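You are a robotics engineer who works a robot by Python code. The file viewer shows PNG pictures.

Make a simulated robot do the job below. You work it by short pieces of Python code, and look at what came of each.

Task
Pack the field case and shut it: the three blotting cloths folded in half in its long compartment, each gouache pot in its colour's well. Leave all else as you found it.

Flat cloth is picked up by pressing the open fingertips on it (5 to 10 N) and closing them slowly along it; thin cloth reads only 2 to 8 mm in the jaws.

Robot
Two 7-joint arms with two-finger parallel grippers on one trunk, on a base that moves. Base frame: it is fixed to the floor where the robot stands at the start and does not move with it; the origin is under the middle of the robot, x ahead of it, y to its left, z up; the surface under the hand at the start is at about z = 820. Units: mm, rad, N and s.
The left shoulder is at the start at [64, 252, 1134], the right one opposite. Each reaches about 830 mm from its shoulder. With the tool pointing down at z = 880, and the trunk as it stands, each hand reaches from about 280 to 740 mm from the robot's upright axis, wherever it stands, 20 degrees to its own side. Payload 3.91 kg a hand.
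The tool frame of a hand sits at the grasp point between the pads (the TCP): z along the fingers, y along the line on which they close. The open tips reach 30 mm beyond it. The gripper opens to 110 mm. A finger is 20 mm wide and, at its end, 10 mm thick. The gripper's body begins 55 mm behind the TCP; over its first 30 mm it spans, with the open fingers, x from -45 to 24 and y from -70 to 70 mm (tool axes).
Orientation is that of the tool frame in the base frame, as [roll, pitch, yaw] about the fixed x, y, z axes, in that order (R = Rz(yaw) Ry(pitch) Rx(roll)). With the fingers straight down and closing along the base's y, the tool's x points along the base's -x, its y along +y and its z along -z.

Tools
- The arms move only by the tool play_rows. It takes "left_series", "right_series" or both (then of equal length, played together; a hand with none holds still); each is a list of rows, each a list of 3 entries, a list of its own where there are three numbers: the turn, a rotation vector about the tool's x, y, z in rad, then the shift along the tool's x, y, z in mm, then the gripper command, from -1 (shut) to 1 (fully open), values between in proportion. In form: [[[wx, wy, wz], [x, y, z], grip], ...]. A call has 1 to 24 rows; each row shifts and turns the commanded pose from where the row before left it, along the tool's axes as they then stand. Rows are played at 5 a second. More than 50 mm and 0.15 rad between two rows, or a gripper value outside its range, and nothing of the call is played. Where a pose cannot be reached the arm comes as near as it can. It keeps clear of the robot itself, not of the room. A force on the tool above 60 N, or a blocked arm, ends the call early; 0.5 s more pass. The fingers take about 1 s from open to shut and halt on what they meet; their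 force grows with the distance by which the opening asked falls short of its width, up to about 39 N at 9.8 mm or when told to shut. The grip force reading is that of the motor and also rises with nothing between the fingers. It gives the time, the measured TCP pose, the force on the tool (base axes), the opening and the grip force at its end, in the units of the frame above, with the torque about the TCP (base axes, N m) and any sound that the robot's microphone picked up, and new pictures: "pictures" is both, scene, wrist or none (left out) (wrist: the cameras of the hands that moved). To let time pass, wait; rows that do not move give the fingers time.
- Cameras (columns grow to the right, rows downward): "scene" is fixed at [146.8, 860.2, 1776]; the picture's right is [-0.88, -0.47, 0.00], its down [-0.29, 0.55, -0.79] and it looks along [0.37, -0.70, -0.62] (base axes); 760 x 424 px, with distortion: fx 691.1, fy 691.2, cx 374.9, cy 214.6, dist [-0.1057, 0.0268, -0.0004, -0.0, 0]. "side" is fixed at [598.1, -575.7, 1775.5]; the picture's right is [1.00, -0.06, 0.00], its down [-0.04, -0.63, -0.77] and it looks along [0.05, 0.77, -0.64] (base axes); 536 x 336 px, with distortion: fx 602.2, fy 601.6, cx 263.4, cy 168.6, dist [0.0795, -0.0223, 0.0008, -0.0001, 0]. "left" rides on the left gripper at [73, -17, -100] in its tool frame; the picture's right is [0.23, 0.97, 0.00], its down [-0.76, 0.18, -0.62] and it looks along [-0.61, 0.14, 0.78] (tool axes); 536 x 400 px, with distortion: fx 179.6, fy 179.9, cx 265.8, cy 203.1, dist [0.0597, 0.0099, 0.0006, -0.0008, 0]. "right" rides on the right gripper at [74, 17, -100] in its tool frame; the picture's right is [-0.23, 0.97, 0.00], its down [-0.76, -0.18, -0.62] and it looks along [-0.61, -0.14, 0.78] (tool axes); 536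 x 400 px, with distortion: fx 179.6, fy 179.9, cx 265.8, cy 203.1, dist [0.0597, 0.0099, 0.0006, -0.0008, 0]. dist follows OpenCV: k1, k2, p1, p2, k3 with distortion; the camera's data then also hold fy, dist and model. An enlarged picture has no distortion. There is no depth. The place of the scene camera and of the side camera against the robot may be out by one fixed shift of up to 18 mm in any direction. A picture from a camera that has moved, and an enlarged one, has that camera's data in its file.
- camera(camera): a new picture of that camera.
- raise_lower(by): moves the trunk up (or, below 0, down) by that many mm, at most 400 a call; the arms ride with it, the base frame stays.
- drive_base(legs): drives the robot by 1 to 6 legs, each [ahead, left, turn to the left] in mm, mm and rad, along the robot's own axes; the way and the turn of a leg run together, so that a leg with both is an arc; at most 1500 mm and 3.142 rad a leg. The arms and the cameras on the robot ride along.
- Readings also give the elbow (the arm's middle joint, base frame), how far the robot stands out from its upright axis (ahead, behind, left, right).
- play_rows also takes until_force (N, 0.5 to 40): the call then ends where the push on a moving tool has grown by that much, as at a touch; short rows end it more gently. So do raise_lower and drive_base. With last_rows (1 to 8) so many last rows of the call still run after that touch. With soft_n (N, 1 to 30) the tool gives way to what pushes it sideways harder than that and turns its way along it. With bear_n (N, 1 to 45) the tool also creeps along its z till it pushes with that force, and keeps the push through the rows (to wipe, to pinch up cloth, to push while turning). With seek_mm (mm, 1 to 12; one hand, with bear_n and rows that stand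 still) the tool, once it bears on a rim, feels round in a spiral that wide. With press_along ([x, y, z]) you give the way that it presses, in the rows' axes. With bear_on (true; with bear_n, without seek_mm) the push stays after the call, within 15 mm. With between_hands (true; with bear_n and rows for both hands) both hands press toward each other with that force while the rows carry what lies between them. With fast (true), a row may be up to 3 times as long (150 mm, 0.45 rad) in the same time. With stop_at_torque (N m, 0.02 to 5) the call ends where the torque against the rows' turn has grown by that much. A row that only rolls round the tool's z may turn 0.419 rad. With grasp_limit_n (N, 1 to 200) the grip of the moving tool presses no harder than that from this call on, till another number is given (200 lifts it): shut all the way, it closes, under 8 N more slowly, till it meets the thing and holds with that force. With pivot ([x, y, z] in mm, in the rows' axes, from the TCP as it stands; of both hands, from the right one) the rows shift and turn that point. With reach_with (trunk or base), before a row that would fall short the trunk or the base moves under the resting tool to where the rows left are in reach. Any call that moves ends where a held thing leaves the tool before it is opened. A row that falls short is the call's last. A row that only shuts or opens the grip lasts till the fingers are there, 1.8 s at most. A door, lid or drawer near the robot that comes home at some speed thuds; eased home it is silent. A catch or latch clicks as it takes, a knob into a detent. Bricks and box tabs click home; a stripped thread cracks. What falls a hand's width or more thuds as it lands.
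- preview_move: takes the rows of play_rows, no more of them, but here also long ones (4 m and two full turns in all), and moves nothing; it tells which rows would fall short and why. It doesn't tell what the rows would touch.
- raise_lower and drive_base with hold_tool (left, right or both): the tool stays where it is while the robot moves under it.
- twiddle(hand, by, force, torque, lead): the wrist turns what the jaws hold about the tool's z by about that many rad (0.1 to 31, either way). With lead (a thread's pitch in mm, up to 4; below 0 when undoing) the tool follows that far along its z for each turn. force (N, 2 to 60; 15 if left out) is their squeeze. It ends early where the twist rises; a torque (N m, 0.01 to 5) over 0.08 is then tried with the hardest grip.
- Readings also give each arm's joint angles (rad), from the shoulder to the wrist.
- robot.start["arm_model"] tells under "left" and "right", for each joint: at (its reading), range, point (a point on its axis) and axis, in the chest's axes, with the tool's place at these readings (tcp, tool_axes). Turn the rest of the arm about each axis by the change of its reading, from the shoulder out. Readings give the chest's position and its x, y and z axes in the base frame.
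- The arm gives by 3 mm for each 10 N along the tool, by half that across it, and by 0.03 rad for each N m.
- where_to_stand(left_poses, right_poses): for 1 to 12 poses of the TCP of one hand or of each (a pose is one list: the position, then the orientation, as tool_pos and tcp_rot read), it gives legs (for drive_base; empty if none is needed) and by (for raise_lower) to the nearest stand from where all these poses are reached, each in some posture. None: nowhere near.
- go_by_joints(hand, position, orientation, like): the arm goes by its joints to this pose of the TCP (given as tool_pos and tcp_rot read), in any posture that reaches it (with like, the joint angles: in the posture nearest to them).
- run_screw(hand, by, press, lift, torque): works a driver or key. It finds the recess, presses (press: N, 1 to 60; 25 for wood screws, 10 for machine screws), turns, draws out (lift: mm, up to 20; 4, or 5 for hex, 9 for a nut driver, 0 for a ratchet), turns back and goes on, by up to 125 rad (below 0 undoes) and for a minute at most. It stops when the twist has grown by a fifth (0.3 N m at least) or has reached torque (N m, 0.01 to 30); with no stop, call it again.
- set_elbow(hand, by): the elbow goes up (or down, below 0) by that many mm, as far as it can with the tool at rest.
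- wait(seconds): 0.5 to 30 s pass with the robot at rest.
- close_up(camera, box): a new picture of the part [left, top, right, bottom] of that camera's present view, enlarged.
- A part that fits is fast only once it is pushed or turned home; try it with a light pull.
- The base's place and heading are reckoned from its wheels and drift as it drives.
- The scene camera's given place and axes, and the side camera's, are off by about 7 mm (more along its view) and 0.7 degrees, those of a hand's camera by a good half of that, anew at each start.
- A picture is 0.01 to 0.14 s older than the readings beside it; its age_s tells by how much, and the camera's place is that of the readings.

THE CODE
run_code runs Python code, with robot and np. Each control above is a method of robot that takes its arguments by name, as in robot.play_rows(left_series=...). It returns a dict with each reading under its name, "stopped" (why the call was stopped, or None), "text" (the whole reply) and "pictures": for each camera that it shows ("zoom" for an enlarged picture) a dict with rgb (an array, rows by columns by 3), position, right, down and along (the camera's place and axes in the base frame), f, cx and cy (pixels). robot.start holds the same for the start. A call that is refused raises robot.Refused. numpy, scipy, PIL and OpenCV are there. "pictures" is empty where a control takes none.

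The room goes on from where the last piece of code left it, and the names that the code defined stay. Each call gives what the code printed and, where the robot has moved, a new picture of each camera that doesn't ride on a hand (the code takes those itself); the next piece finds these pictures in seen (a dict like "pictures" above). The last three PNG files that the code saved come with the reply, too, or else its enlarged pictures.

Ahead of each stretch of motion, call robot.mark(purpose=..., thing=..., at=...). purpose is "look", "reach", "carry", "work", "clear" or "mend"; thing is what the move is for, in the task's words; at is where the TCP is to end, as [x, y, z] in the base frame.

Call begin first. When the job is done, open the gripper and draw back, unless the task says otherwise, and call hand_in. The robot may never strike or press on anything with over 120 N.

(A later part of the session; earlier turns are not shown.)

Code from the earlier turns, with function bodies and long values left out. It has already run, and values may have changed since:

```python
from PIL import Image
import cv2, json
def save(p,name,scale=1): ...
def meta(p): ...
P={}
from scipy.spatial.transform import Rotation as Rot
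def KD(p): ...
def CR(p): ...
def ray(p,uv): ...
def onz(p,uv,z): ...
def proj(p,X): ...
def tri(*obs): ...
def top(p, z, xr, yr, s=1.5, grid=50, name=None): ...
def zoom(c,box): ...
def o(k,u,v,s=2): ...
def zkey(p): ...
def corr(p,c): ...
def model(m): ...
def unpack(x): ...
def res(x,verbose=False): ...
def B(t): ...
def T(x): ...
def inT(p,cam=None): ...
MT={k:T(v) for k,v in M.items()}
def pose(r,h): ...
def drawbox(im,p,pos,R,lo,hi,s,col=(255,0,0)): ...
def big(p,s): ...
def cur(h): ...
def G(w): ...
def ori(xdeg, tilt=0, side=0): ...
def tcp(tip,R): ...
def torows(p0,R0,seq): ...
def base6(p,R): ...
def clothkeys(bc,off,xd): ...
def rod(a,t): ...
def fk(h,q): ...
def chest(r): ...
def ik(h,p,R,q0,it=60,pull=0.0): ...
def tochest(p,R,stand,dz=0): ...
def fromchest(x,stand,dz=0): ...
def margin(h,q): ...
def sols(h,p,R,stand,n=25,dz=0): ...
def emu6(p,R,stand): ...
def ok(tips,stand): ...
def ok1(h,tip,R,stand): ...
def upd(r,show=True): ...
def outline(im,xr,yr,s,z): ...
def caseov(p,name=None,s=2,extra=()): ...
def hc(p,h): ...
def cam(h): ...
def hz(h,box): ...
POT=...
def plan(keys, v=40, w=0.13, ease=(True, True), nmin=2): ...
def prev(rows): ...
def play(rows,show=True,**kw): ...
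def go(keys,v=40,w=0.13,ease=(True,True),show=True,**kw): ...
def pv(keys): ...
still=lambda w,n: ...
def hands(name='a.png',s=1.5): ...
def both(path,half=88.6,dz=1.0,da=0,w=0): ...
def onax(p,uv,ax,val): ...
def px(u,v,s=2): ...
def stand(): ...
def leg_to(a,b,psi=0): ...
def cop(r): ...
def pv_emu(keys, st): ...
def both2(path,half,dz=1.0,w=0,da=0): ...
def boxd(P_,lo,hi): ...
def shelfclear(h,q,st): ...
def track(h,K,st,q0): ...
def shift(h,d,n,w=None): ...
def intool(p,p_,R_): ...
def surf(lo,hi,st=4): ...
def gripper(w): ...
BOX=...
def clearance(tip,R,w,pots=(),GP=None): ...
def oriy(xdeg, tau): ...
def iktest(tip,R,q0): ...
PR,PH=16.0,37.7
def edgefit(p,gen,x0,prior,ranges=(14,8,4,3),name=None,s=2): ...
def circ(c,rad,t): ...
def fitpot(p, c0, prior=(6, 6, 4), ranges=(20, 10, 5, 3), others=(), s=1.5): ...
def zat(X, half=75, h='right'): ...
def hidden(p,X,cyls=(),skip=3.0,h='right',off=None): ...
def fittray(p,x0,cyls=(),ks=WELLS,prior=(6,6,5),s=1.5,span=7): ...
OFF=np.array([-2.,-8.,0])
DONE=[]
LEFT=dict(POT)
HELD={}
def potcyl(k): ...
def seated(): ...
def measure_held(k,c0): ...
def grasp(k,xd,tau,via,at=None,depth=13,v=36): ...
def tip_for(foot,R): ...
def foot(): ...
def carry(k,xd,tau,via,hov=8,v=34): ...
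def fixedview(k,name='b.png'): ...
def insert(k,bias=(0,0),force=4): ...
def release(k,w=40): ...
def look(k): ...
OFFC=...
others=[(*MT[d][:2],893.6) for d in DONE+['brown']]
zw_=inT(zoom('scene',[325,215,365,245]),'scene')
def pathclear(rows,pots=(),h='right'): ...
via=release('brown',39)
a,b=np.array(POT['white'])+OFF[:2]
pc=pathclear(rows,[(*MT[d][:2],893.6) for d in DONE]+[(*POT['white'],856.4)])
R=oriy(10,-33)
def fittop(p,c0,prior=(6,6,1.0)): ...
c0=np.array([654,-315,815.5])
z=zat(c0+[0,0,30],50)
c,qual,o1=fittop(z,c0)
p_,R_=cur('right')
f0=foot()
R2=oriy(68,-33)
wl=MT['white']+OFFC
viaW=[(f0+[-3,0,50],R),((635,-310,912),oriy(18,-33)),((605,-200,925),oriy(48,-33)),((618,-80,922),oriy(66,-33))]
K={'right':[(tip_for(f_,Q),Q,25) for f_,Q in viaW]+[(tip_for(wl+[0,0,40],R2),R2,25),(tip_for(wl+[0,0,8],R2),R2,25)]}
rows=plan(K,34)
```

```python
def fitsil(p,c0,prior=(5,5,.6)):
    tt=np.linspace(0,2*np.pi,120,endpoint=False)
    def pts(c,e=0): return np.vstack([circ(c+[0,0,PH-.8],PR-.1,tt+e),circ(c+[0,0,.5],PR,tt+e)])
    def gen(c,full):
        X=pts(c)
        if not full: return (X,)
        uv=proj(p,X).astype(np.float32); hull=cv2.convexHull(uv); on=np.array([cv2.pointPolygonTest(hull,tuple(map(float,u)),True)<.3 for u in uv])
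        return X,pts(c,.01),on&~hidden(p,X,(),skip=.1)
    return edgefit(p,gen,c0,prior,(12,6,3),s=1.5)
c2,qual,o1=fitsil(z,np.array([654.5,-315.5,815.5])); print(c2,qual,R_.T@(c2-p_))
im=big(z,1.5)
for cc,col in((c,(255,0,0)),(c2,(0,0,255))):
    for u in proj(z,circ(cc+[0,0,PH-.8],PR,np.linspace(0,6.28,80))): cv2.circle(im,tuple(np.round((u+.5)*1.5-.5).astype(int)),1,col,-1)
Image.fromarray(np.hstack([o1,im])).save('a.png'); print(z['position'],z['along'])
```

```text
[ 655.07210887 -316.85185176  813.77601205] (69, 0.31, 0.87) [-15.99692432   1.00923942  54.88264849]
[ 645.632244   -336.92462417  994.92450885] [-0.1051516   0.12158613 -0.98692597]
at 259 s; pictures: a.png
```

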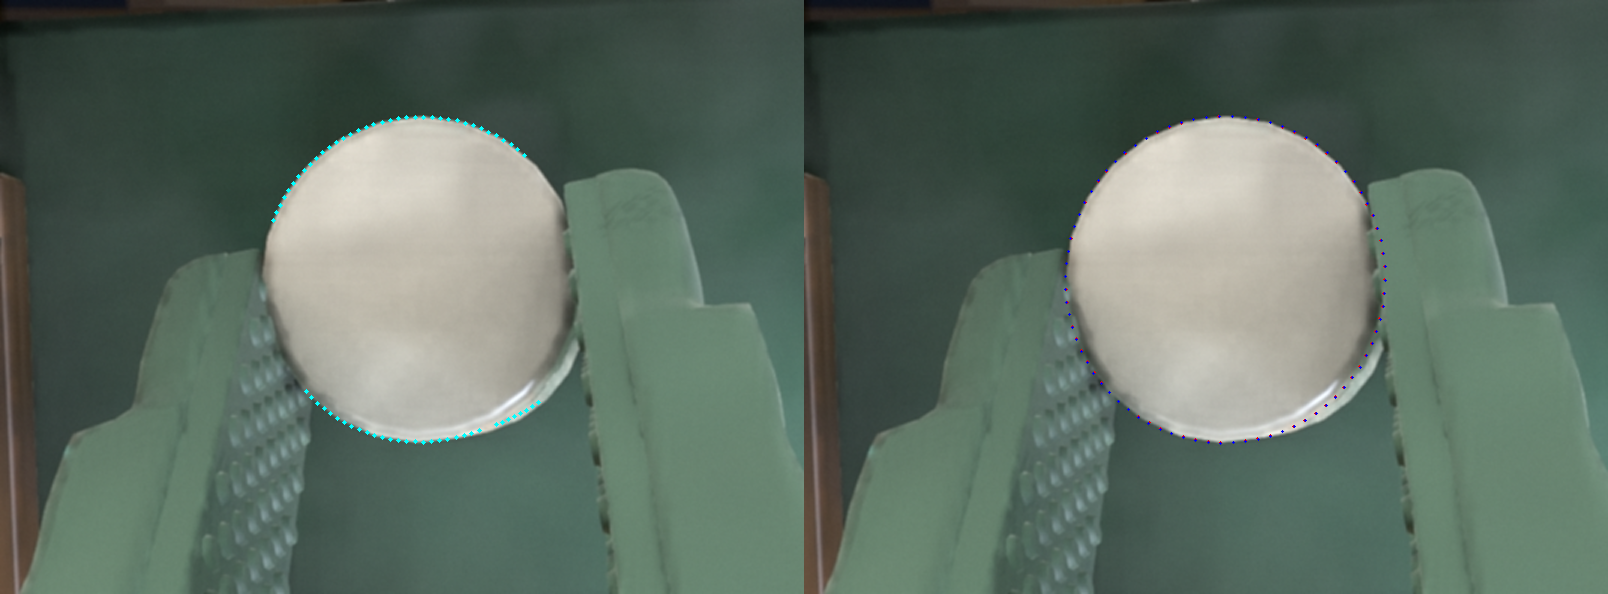

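```python
import inspect
print(cur('right'), HELD, viaW, MT['white'], DONE)
```

```text
(array([ 638.28784572, -318.73166772,  868.4       ]), array([[ 8.22780766e-01,  1.69403359e-01,  5.42525863e-01],
       [ 1.41235932e-01, -9.85546745e-01,  9.35415699e-02],
       [ 5.50530855e-01, -3.40058809e-04, -8.34814747e-01]])) {'t': array([-16.26125267,   0.91123202,  55.41173443]), 'ax': array([-0.34101838, -0.00337729, -0.94005056]), 'well': array([ 563.91855219, -183.85321252,  872.55979782]), 'x': array([ -3.5026836 , -10.41996787,  -0.85671271])} [(array([ 652.12506462, -316.74310201,  863.18883572]), array([[ 0.82592928,  0.17364818,  0.53636474],
       [ 0.14563362, -0.98480775,  0.09457558],
       [ 0.54463904,  0.        , -0.83867057]])), ((635, -310, 912), array([[ 0.79762311,  0.30901699,  0.5179825 ],
       [ 0.25916346, -0.95105652,  0.16830272],
       [ 0.54463904,  0.        , -0.83867057]])), ((605, -200, 925), array([[ 0.56118015,  0.74314483,  0.36443465],
       [ 0.62325369, -0.66913061,  0.40474568],
       [ 0.54463904,  0.        , -0.83867057]])), ((618, -80, 922), array([[ 0.34111805,  0.91354546,  0.22152465],
       [ 0.76616369, -0.40673664,  0.49755252],
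       [ 0.54463904,  0.        , -0.83867057]]))] [632.99817296 -30.00026126 873.41651053] ['green', 'purple', 'blue', 'pink', 'red', 'orange', 'yellow', 'black', 'brown']
at 259 s; pictures: none, as the robot has not moved
```

```python
o2=carry('white',68,-33,viaW)
Image.fromarray(o2).save('a.png'); fixedview('white','b.png')
```

```text
w 30.2 gf 18.2 F [ 1.2 -0.1 -0.4] tray [-3.4 -8.2 -3. ] (21, 0.02, 0.95) local [-3.4 -8.2 -3. ] (30, 0.02, 0.97) well - foot [ 1.1  0.8 -9.3]
at 262 s; pictures: scene, side, a.png, b.png
```

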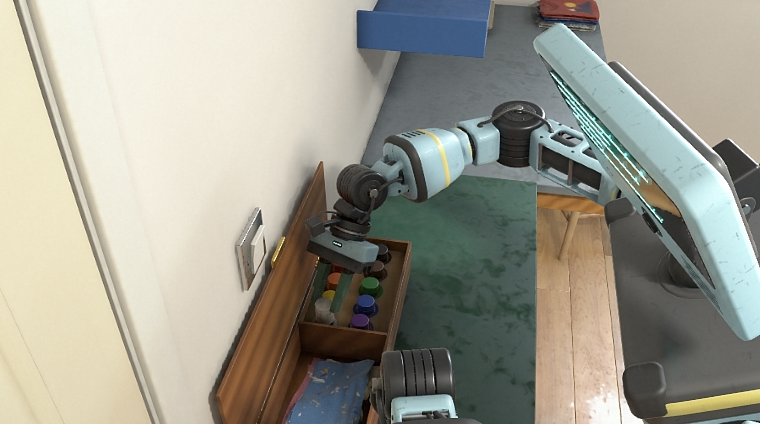

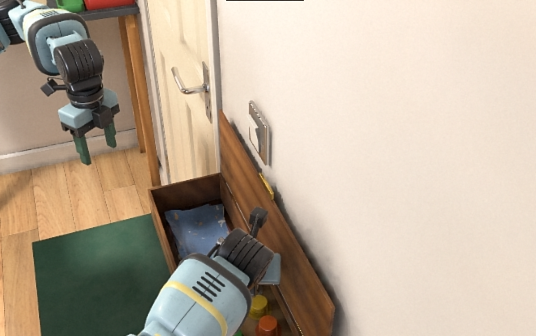

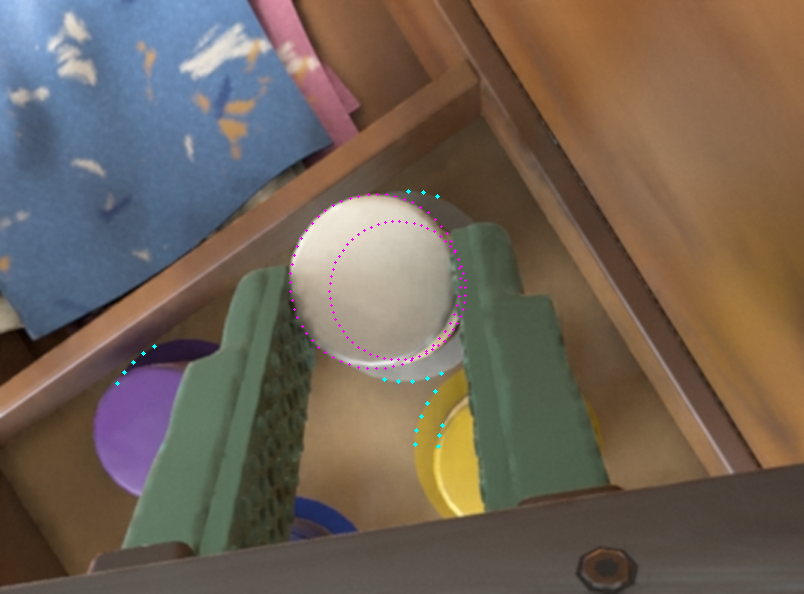

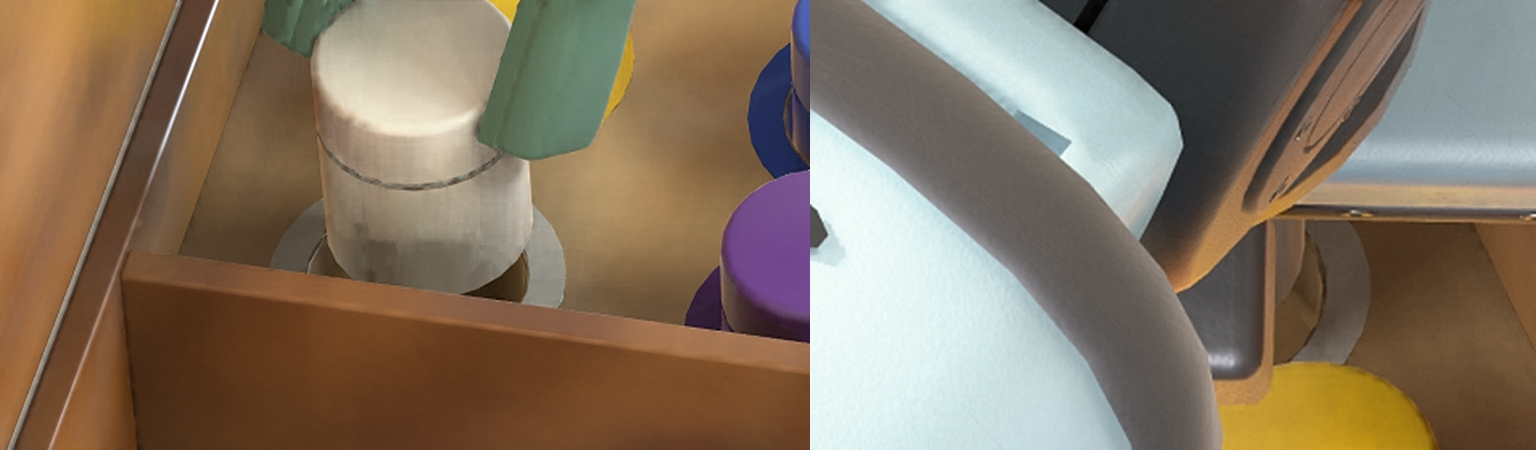

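```python
p=inT(P['scene'],'scene'); u,v=proj(p,MT['white']+[0,0,18]); hw=22
z=inT(zoom('scene',[int(u-hw),int(v-hw*.9),int(u+hw),int(v+hw*.9)]),'scene')
im=z['rgb'].copy(); s=2; im=cv2.resize(im,None,fx=s,fy=s,interpolation=cv2.INTER_CUBIC)
t=np.linspace(0,2*np.pi,72)
def dr(X,c):
    for q in proj(z,X): cv2.circle(im,tuple(np.round((q+.5)*s-.5).astype(int)),1,c,-1)
dr(circ(MT['white'],23.1,t),(0,255,255)); dr(circ(MT['white'],17.3,t),(0,255,255))
f_=foot()-HELD['x']; dr(circ(f_,PR,t),(255,0,255)); dr(circ(f_+[0,0,PH],PR,t),(255,0,255))
print(f_-MT['white'], im.shape)
Image.fromarray(im).save('a.png')
```

```text
[-1.09881091 -0.79224543  9.30950215] (844, 1520, 3)
at 262 s; pictures: a.png
```

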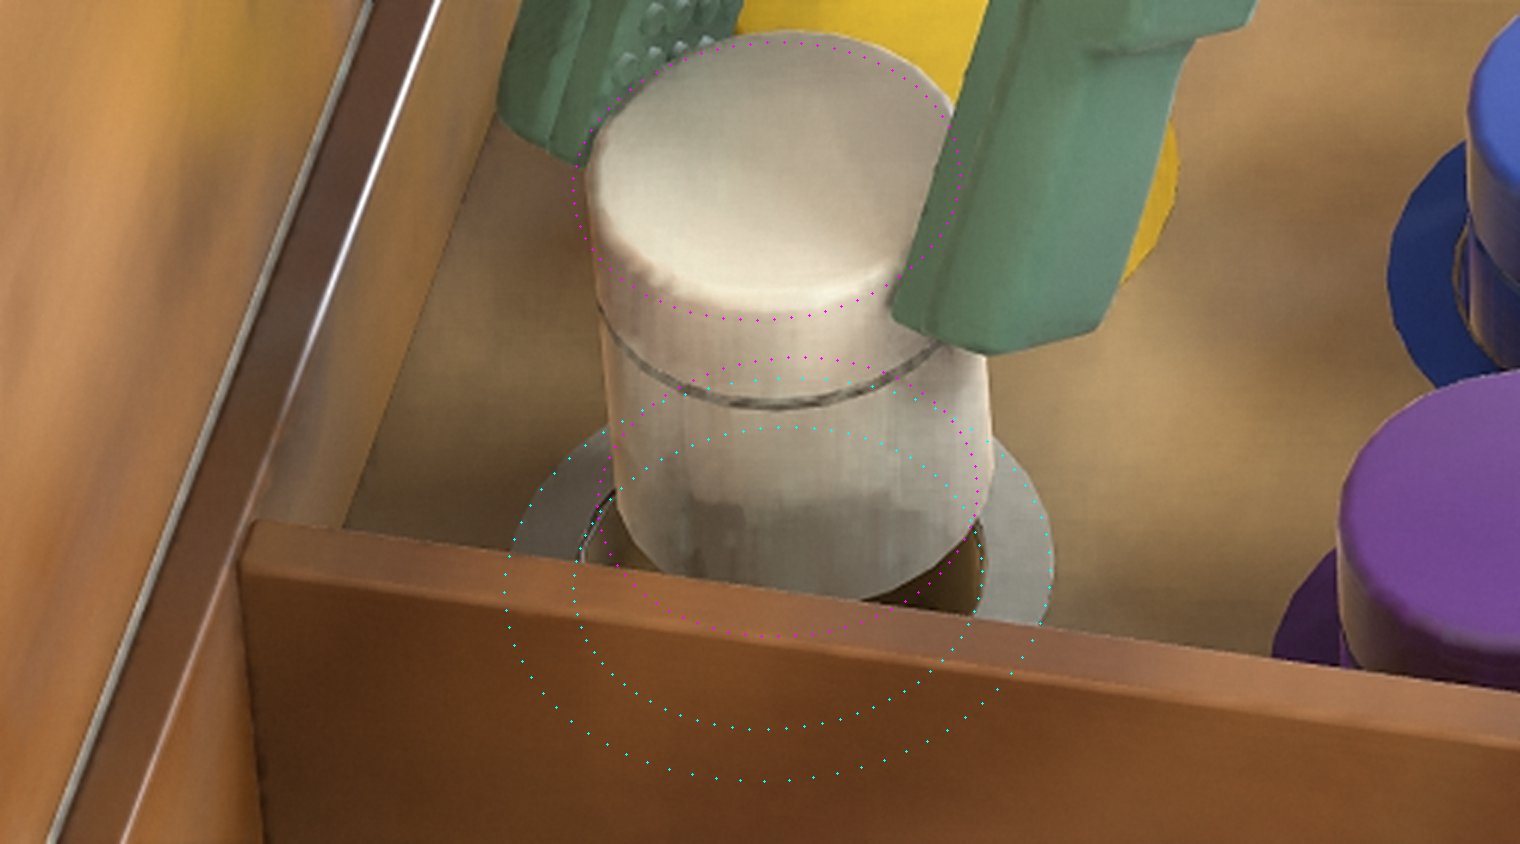

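```python
dz=insert('white',bias=(0.8,0.6))
fixedview('white','b.png')
```

```text
STOPPED stopped in row 9 (right hand): the force on the tool changed by as much as was asked; the commanded pose now lies on the row's line, as far along as the tool got
foot - well [  1.1  -0.2 -16.9] F [ 0.8 -0.4  0.5] M [0.   0.05 0.06] w 30.2
at 265 s; pictures: scene, side, b.png
```

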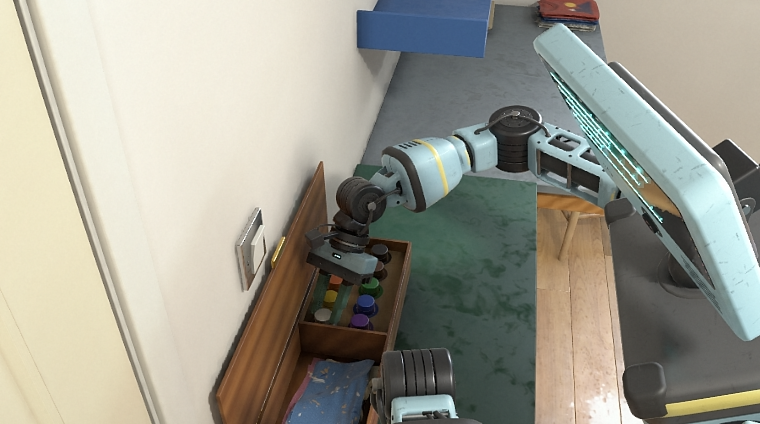

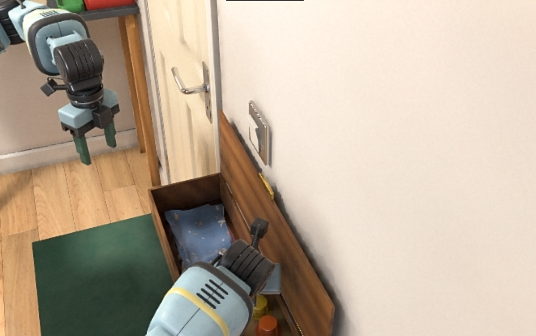

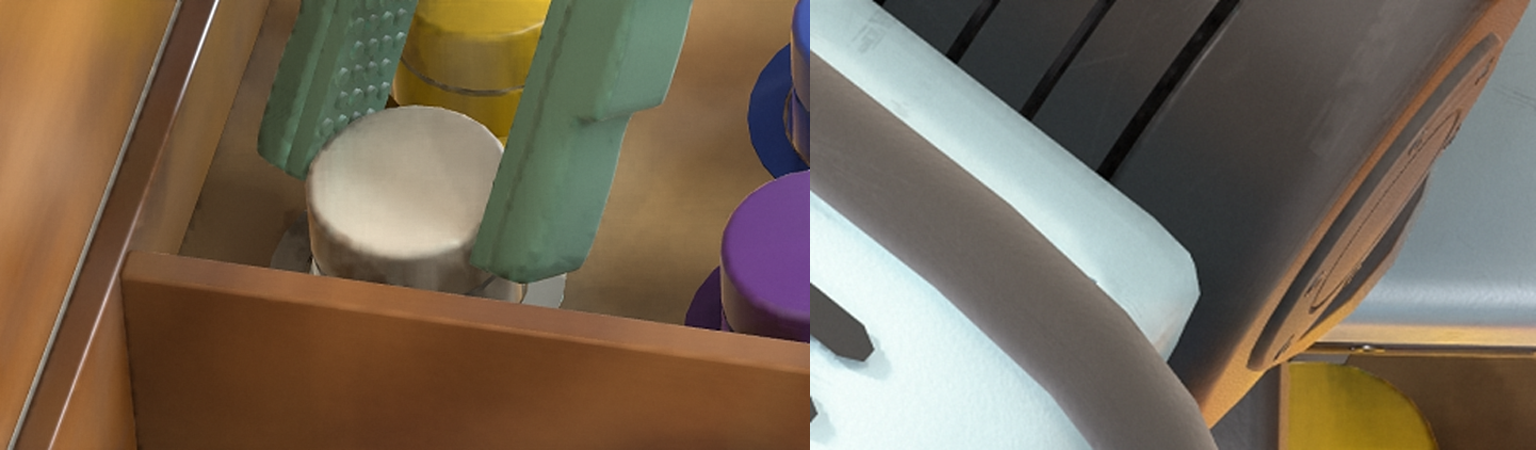

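```python
def zz(c,X,hw,asp=0.62):
    p=inT(P[c],c); u,v=proj(p,np.array(X,float)); Hh,Ww=P[c]['rgb'].shape[:2]
    v=min(max(v,hw*asp),Hh-hw*asp); u=min(max(u,hw),Ww-hw)
    return inT(zoom(c,[int(u-hw),int(v-hw*asp),int(u+hw),int(v+hw*asp)]),c)
z1=zz('scene',(686,20,1072),50); z2=zz('side',(686,20,1072),40)
save(z1,'a.png',2); save(z2,'b.png',2.5)
z3=zz('side',(686,-251,1040),60); save(z3,'c.png',2.5)
print(z1['rgb'].shape,z2['rgb'].shape)
```

```text
(422, 760, 3) (332, 536, 3)
at 265 s; pictures: a.png, b.png, c.png
```

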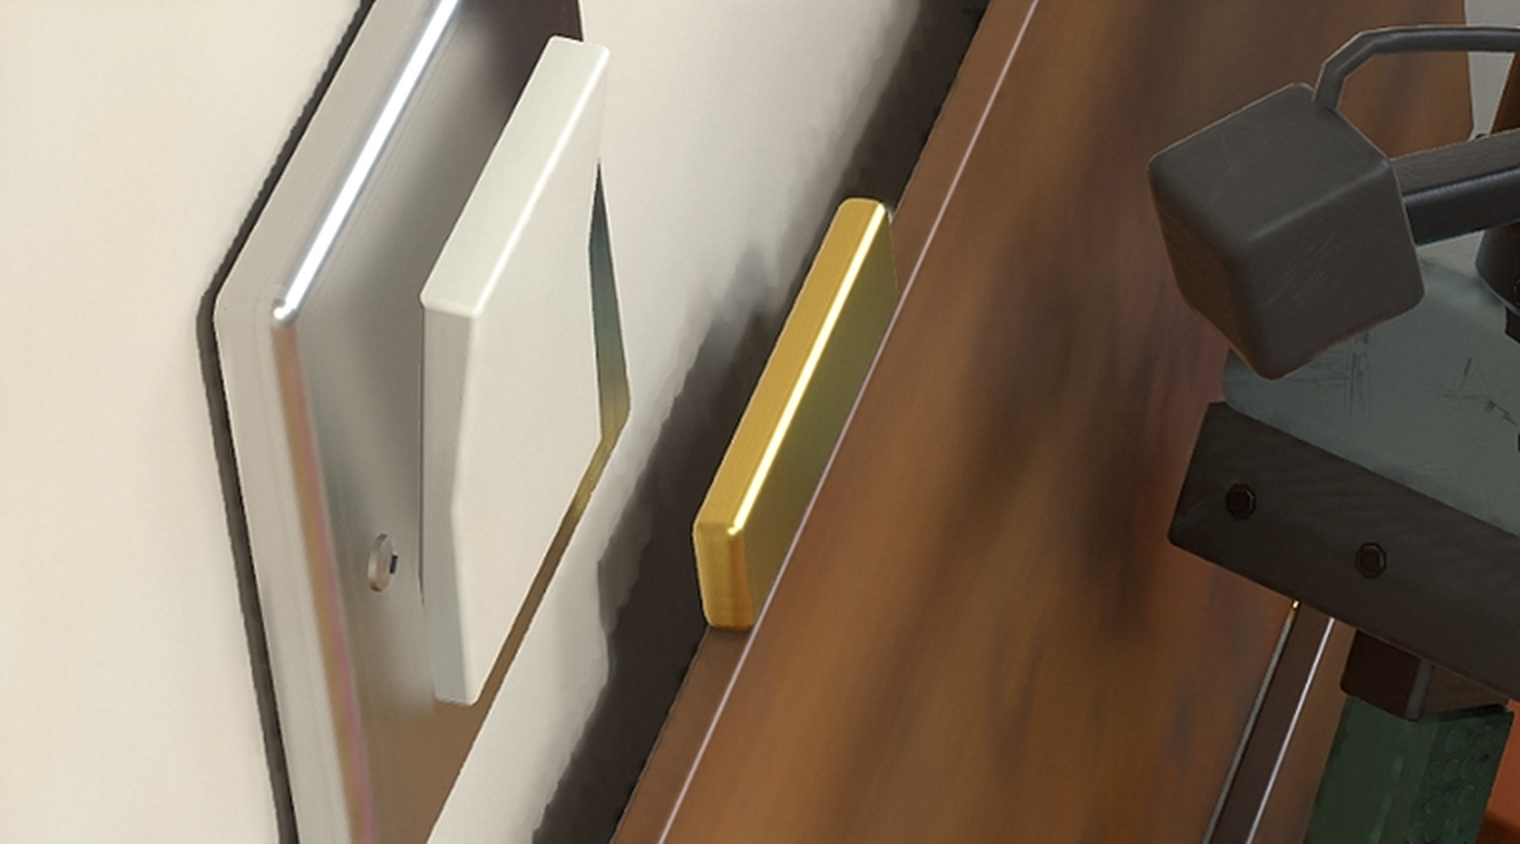

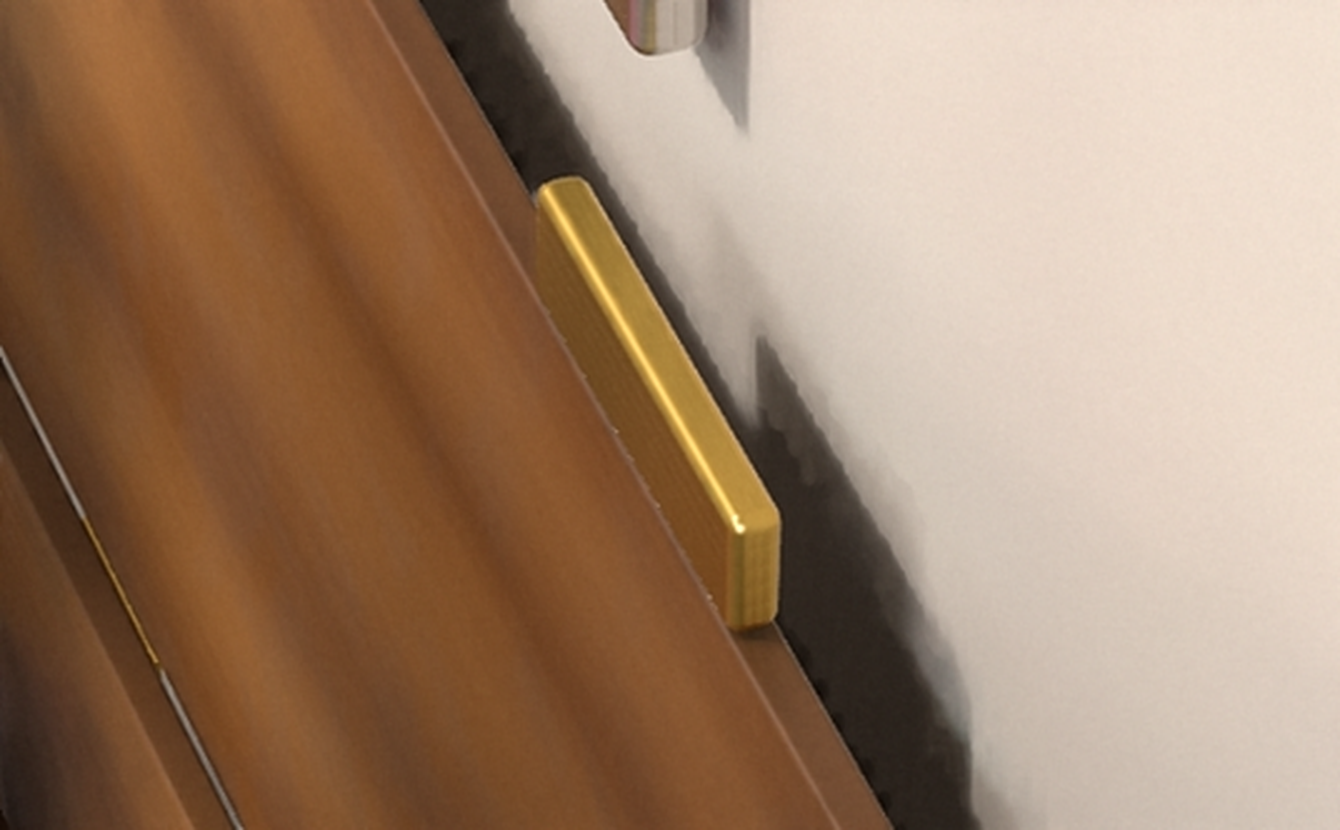

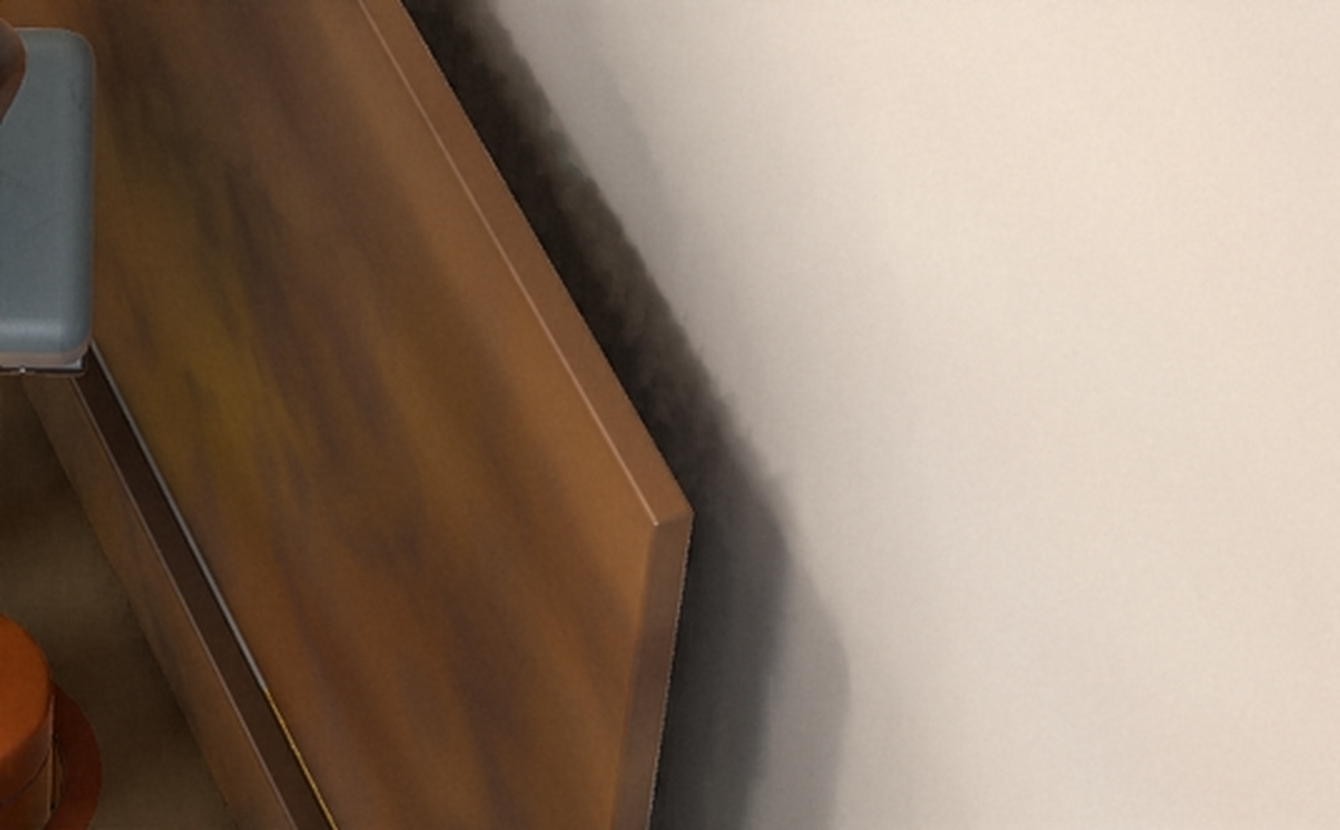

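```python
s1=lambda u,v:((u+.5)/2-.5,(v+.5)/2-.5); s2=lambda u,v:((u+.5)/2.5-.5,(v+.5)/2.5-.5)
for n,a_,b_ in [('left top inner',(745,533),(537,187)),('left top outer',(693,523),(585,176)),('right top inner',(888,203),(731,528)),('right top outer',(843,197),(781,514))]:
    print(n,tri((z1,s1(*a_)),(z2,s2(*b_))))
z4=zz('scene',(688,100,1145),55,0.85); z5=zz('side',(688,100,1145),45,0.85)
save(z4,'a.png',2); save(z5,'b.png',2.5); print(z4['rgb'].shape,z5['rgb'].shape)
```

```text
left top inner (array([ 680.14610143,   48.73692671, 1083.30156614]), [0.8, 0.8])
left top outer (array([ 685.88790198,   48.57314022, 1083.51190702]), [0.5, 0.5])
right top inner (array([ 680.5224043 ,   -9.35826715, 1083.2181546 ]), [0.3, 0.3])
right top outer (array([ 686.00033742,   -9.31059564, 1083.3505951 ]), [0.4, 0.4])
(422, 760, 3) (332, 536, 3)
at 265 s; pictures: a.png, b.png
```

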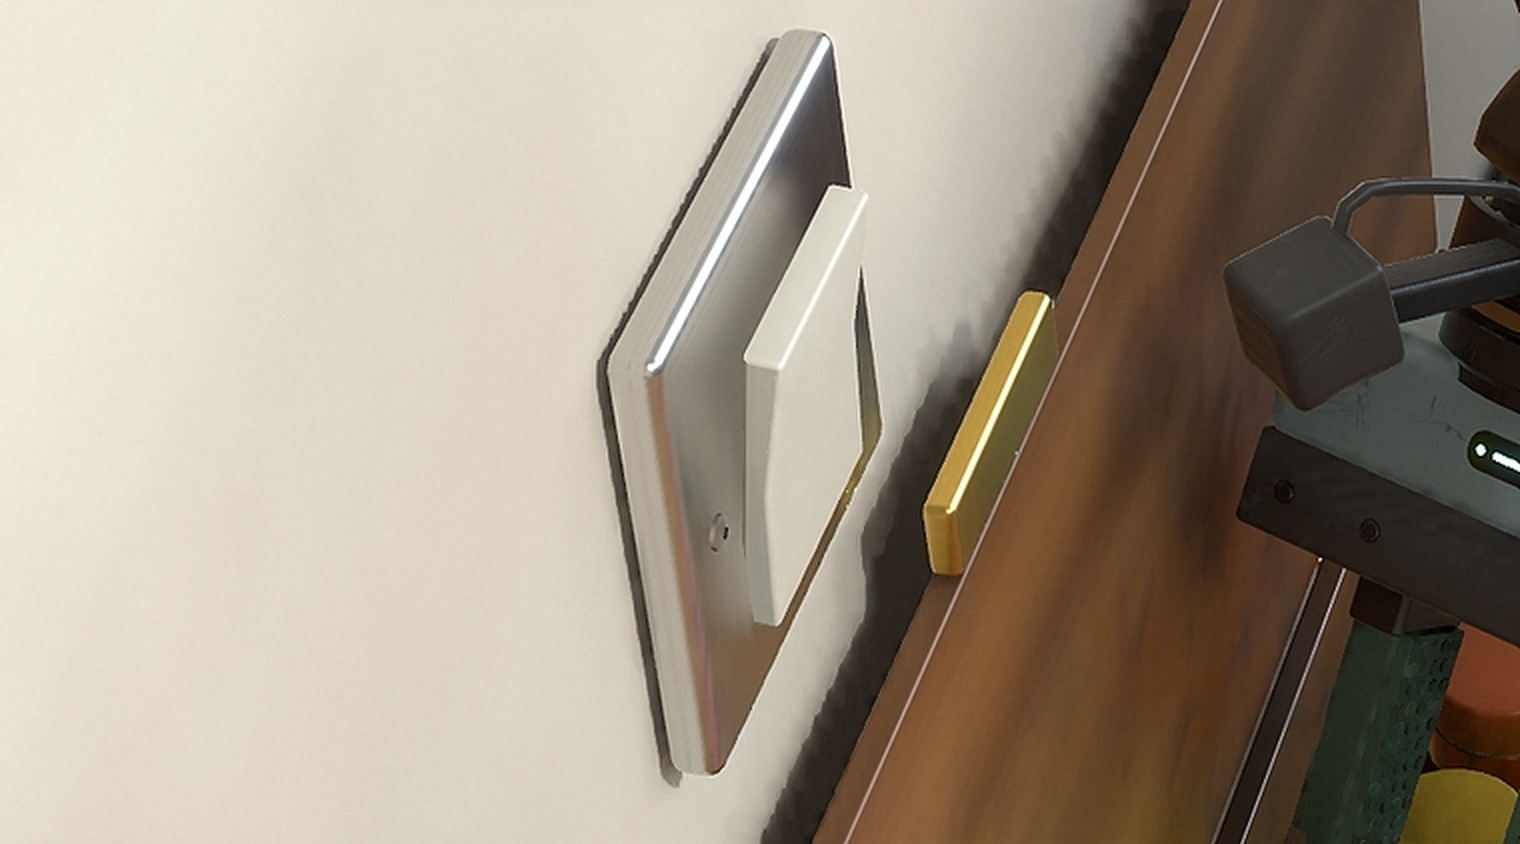

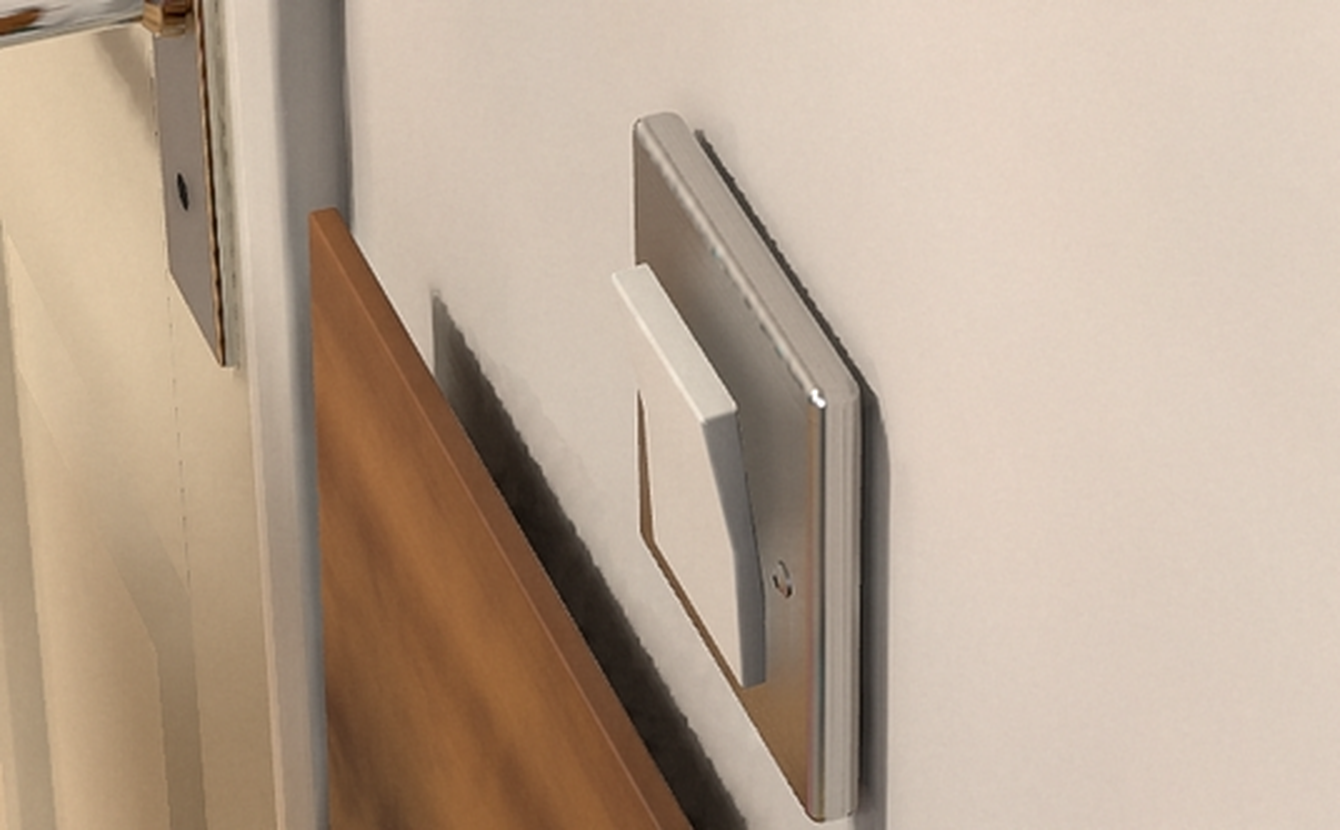

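```python
for n,a_,b_ in [('sw left top front',(657,376),(633,120)),('sw left top wall',(607,364),(680,110)),('sw right top front',(833,35),(812,400)),('sw right top wall',(785,27),(860,387)),('rocker L top',(781,371),(612,275)),('rocker R top',(868,192),(703,421))]:
    print(n,tri((z4,s1(*a_)),(z5,s2(*b_))))
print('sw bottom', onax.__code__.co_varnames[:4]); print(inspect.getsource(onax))
# shadow corners of tab on the wall
print('tab shadow left top', tri((z1,s1(600,562)),(z2,s2(757,335))))
z6=zz('scene',(688,285,1060),45,0.6); save(z6,'a.png',2)
z7=zz('scene',(688,-251,1040),45,0.6); save(z7,'b.png',2)
```

```text
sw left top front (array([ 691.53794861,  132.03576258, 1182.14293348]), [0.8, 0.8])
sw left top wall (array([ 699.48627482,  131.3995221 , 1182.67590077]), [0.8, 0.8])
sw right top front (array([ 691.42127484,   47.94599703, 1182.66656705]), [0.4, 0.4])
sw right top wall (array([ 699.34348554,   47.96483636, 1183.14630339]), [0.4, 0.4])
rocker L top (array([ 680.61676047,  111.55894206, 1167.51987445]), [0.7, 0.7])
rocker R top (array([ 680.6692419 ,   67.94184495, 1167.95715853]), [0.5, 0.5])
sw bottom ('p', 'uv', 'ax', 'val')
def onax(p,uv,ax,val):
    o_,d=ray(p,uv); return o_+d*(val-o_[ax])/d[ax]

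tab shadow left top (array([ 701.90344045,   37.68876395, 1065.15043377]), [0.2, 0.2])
at 265 s; pictures: a.png, b.png
```

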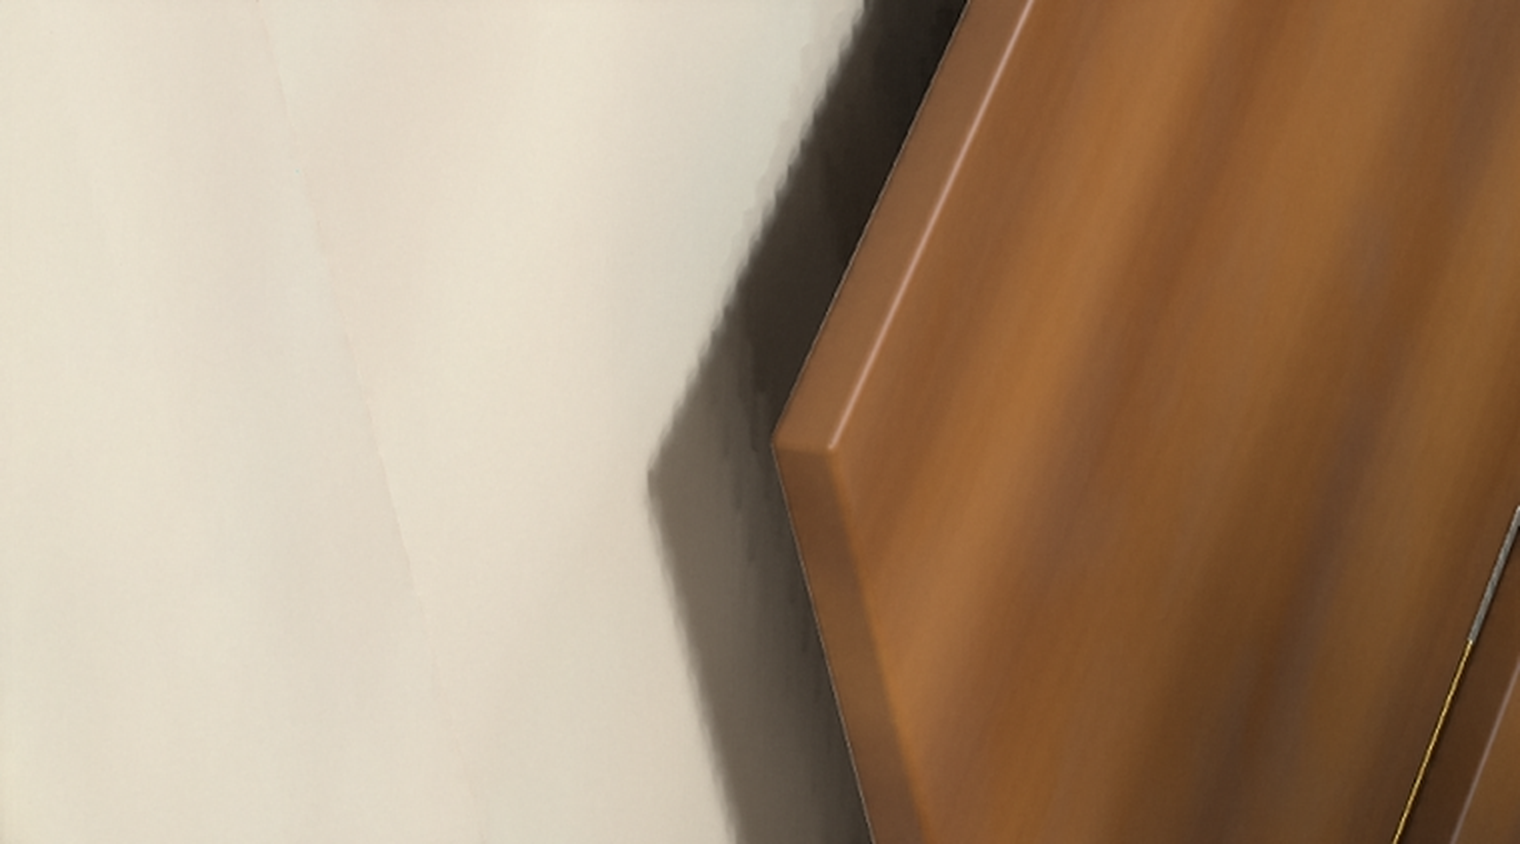

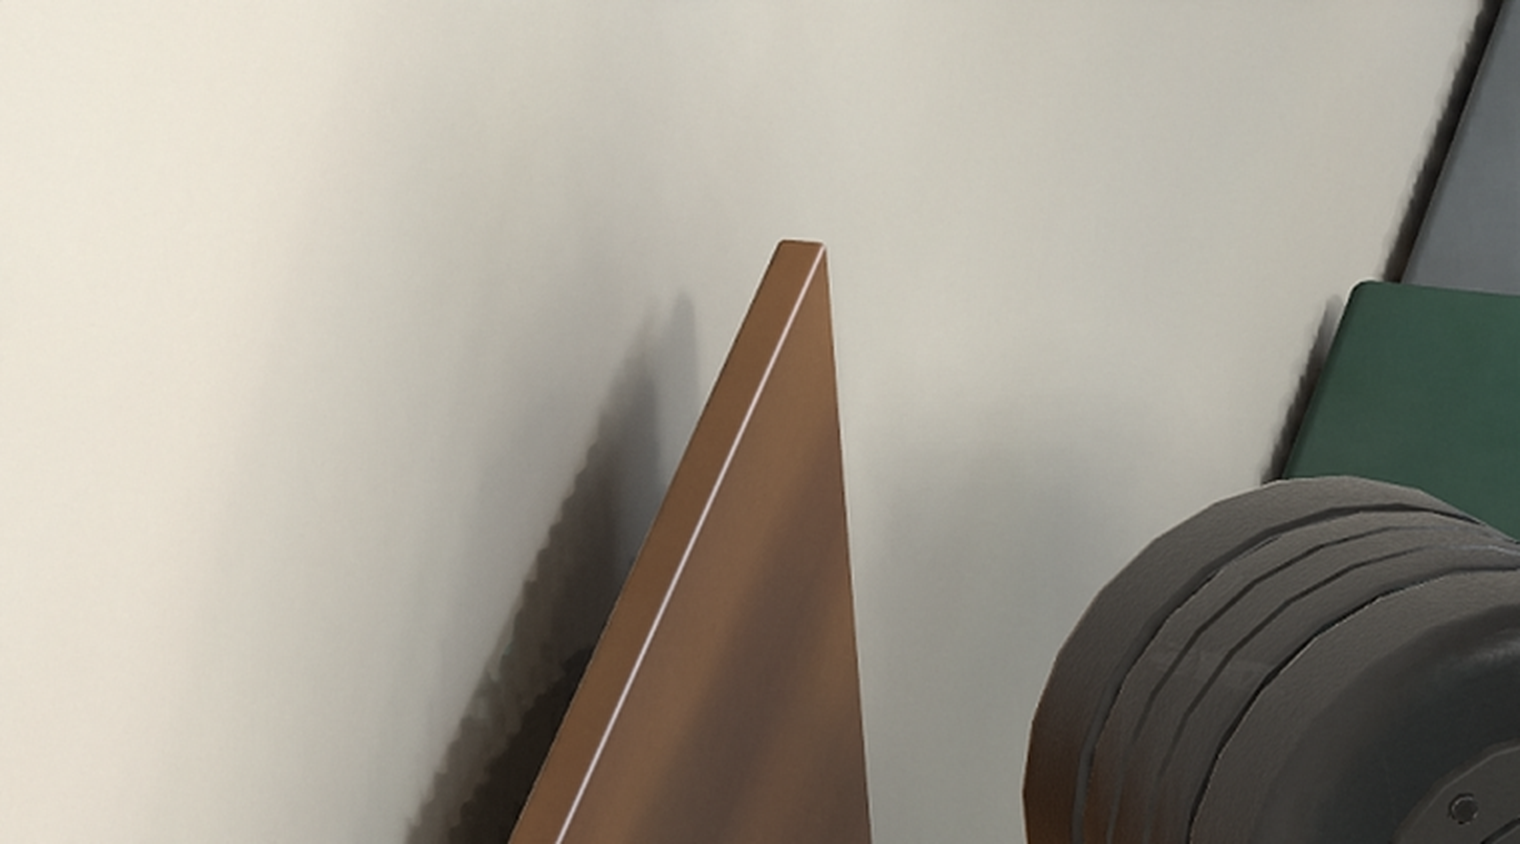

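```python
for n,za,a_,zb,b_ in [('lid L inner',z6,(833,448),z5,(309,213)),('lid L outer',z6,(772,441),z5,(338,207)),('lid R inner',z7,(825,245),z3,(655,524)),('lid R outer',z7,(781,240),z3,(694,512))]:
    print(n,tri((za,s1(*a_)),(zb,s2(*b_))))
print('sw bottom',onax(z5,s2(812,820),0,691.5),onax(z4,s1(724,772),0,691.5))
z8=zz('scene',(678,190,897),45,0.6); save(z8,'a.png',2)
z9=zz('side',(678,200,897),40,0.62); save(z9,'b.png',2.5)
print(BOX)
```

```text
lid L inner (array([ 680.01302038,  290.58467003, 1067.31216511]), [0.6, 0.6])
lid L outer (array([ 685.62664674,  290.69597225, 1067.1565567 ]), [0.9, 0.9])
lid R inner (array([ 680.92112776, -251.05534707, 1067.01306289]), [0.2, 0.2])
lid R outer (array([ 686.39247939, -251.11852511, 1067.03396283]), [0.3, 0.3])
sw bottom [ 691.5          46.77210904 1100.71501605] [ 691.5         129.09462527 1096.79080461]
[((510.5, -251, 818), (517.5, 290, 897)), ((670.3, -251, 818), (677.4, 290, 897)), ((510.5, -251, 818), (677.4, -245, 897)), ((517, -6, 818), (671, 0, 897)), ((517, -245, 818), (671, -6, 873.4)), ((692, -2000, 0), (800, 2000, 3000)), ((0, -2000, 700), (700, 2000, 818.4)), ((405, -1600, 1128), (700, -613, 1224))]
at 265 s; pictures: a.png, b.png
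```

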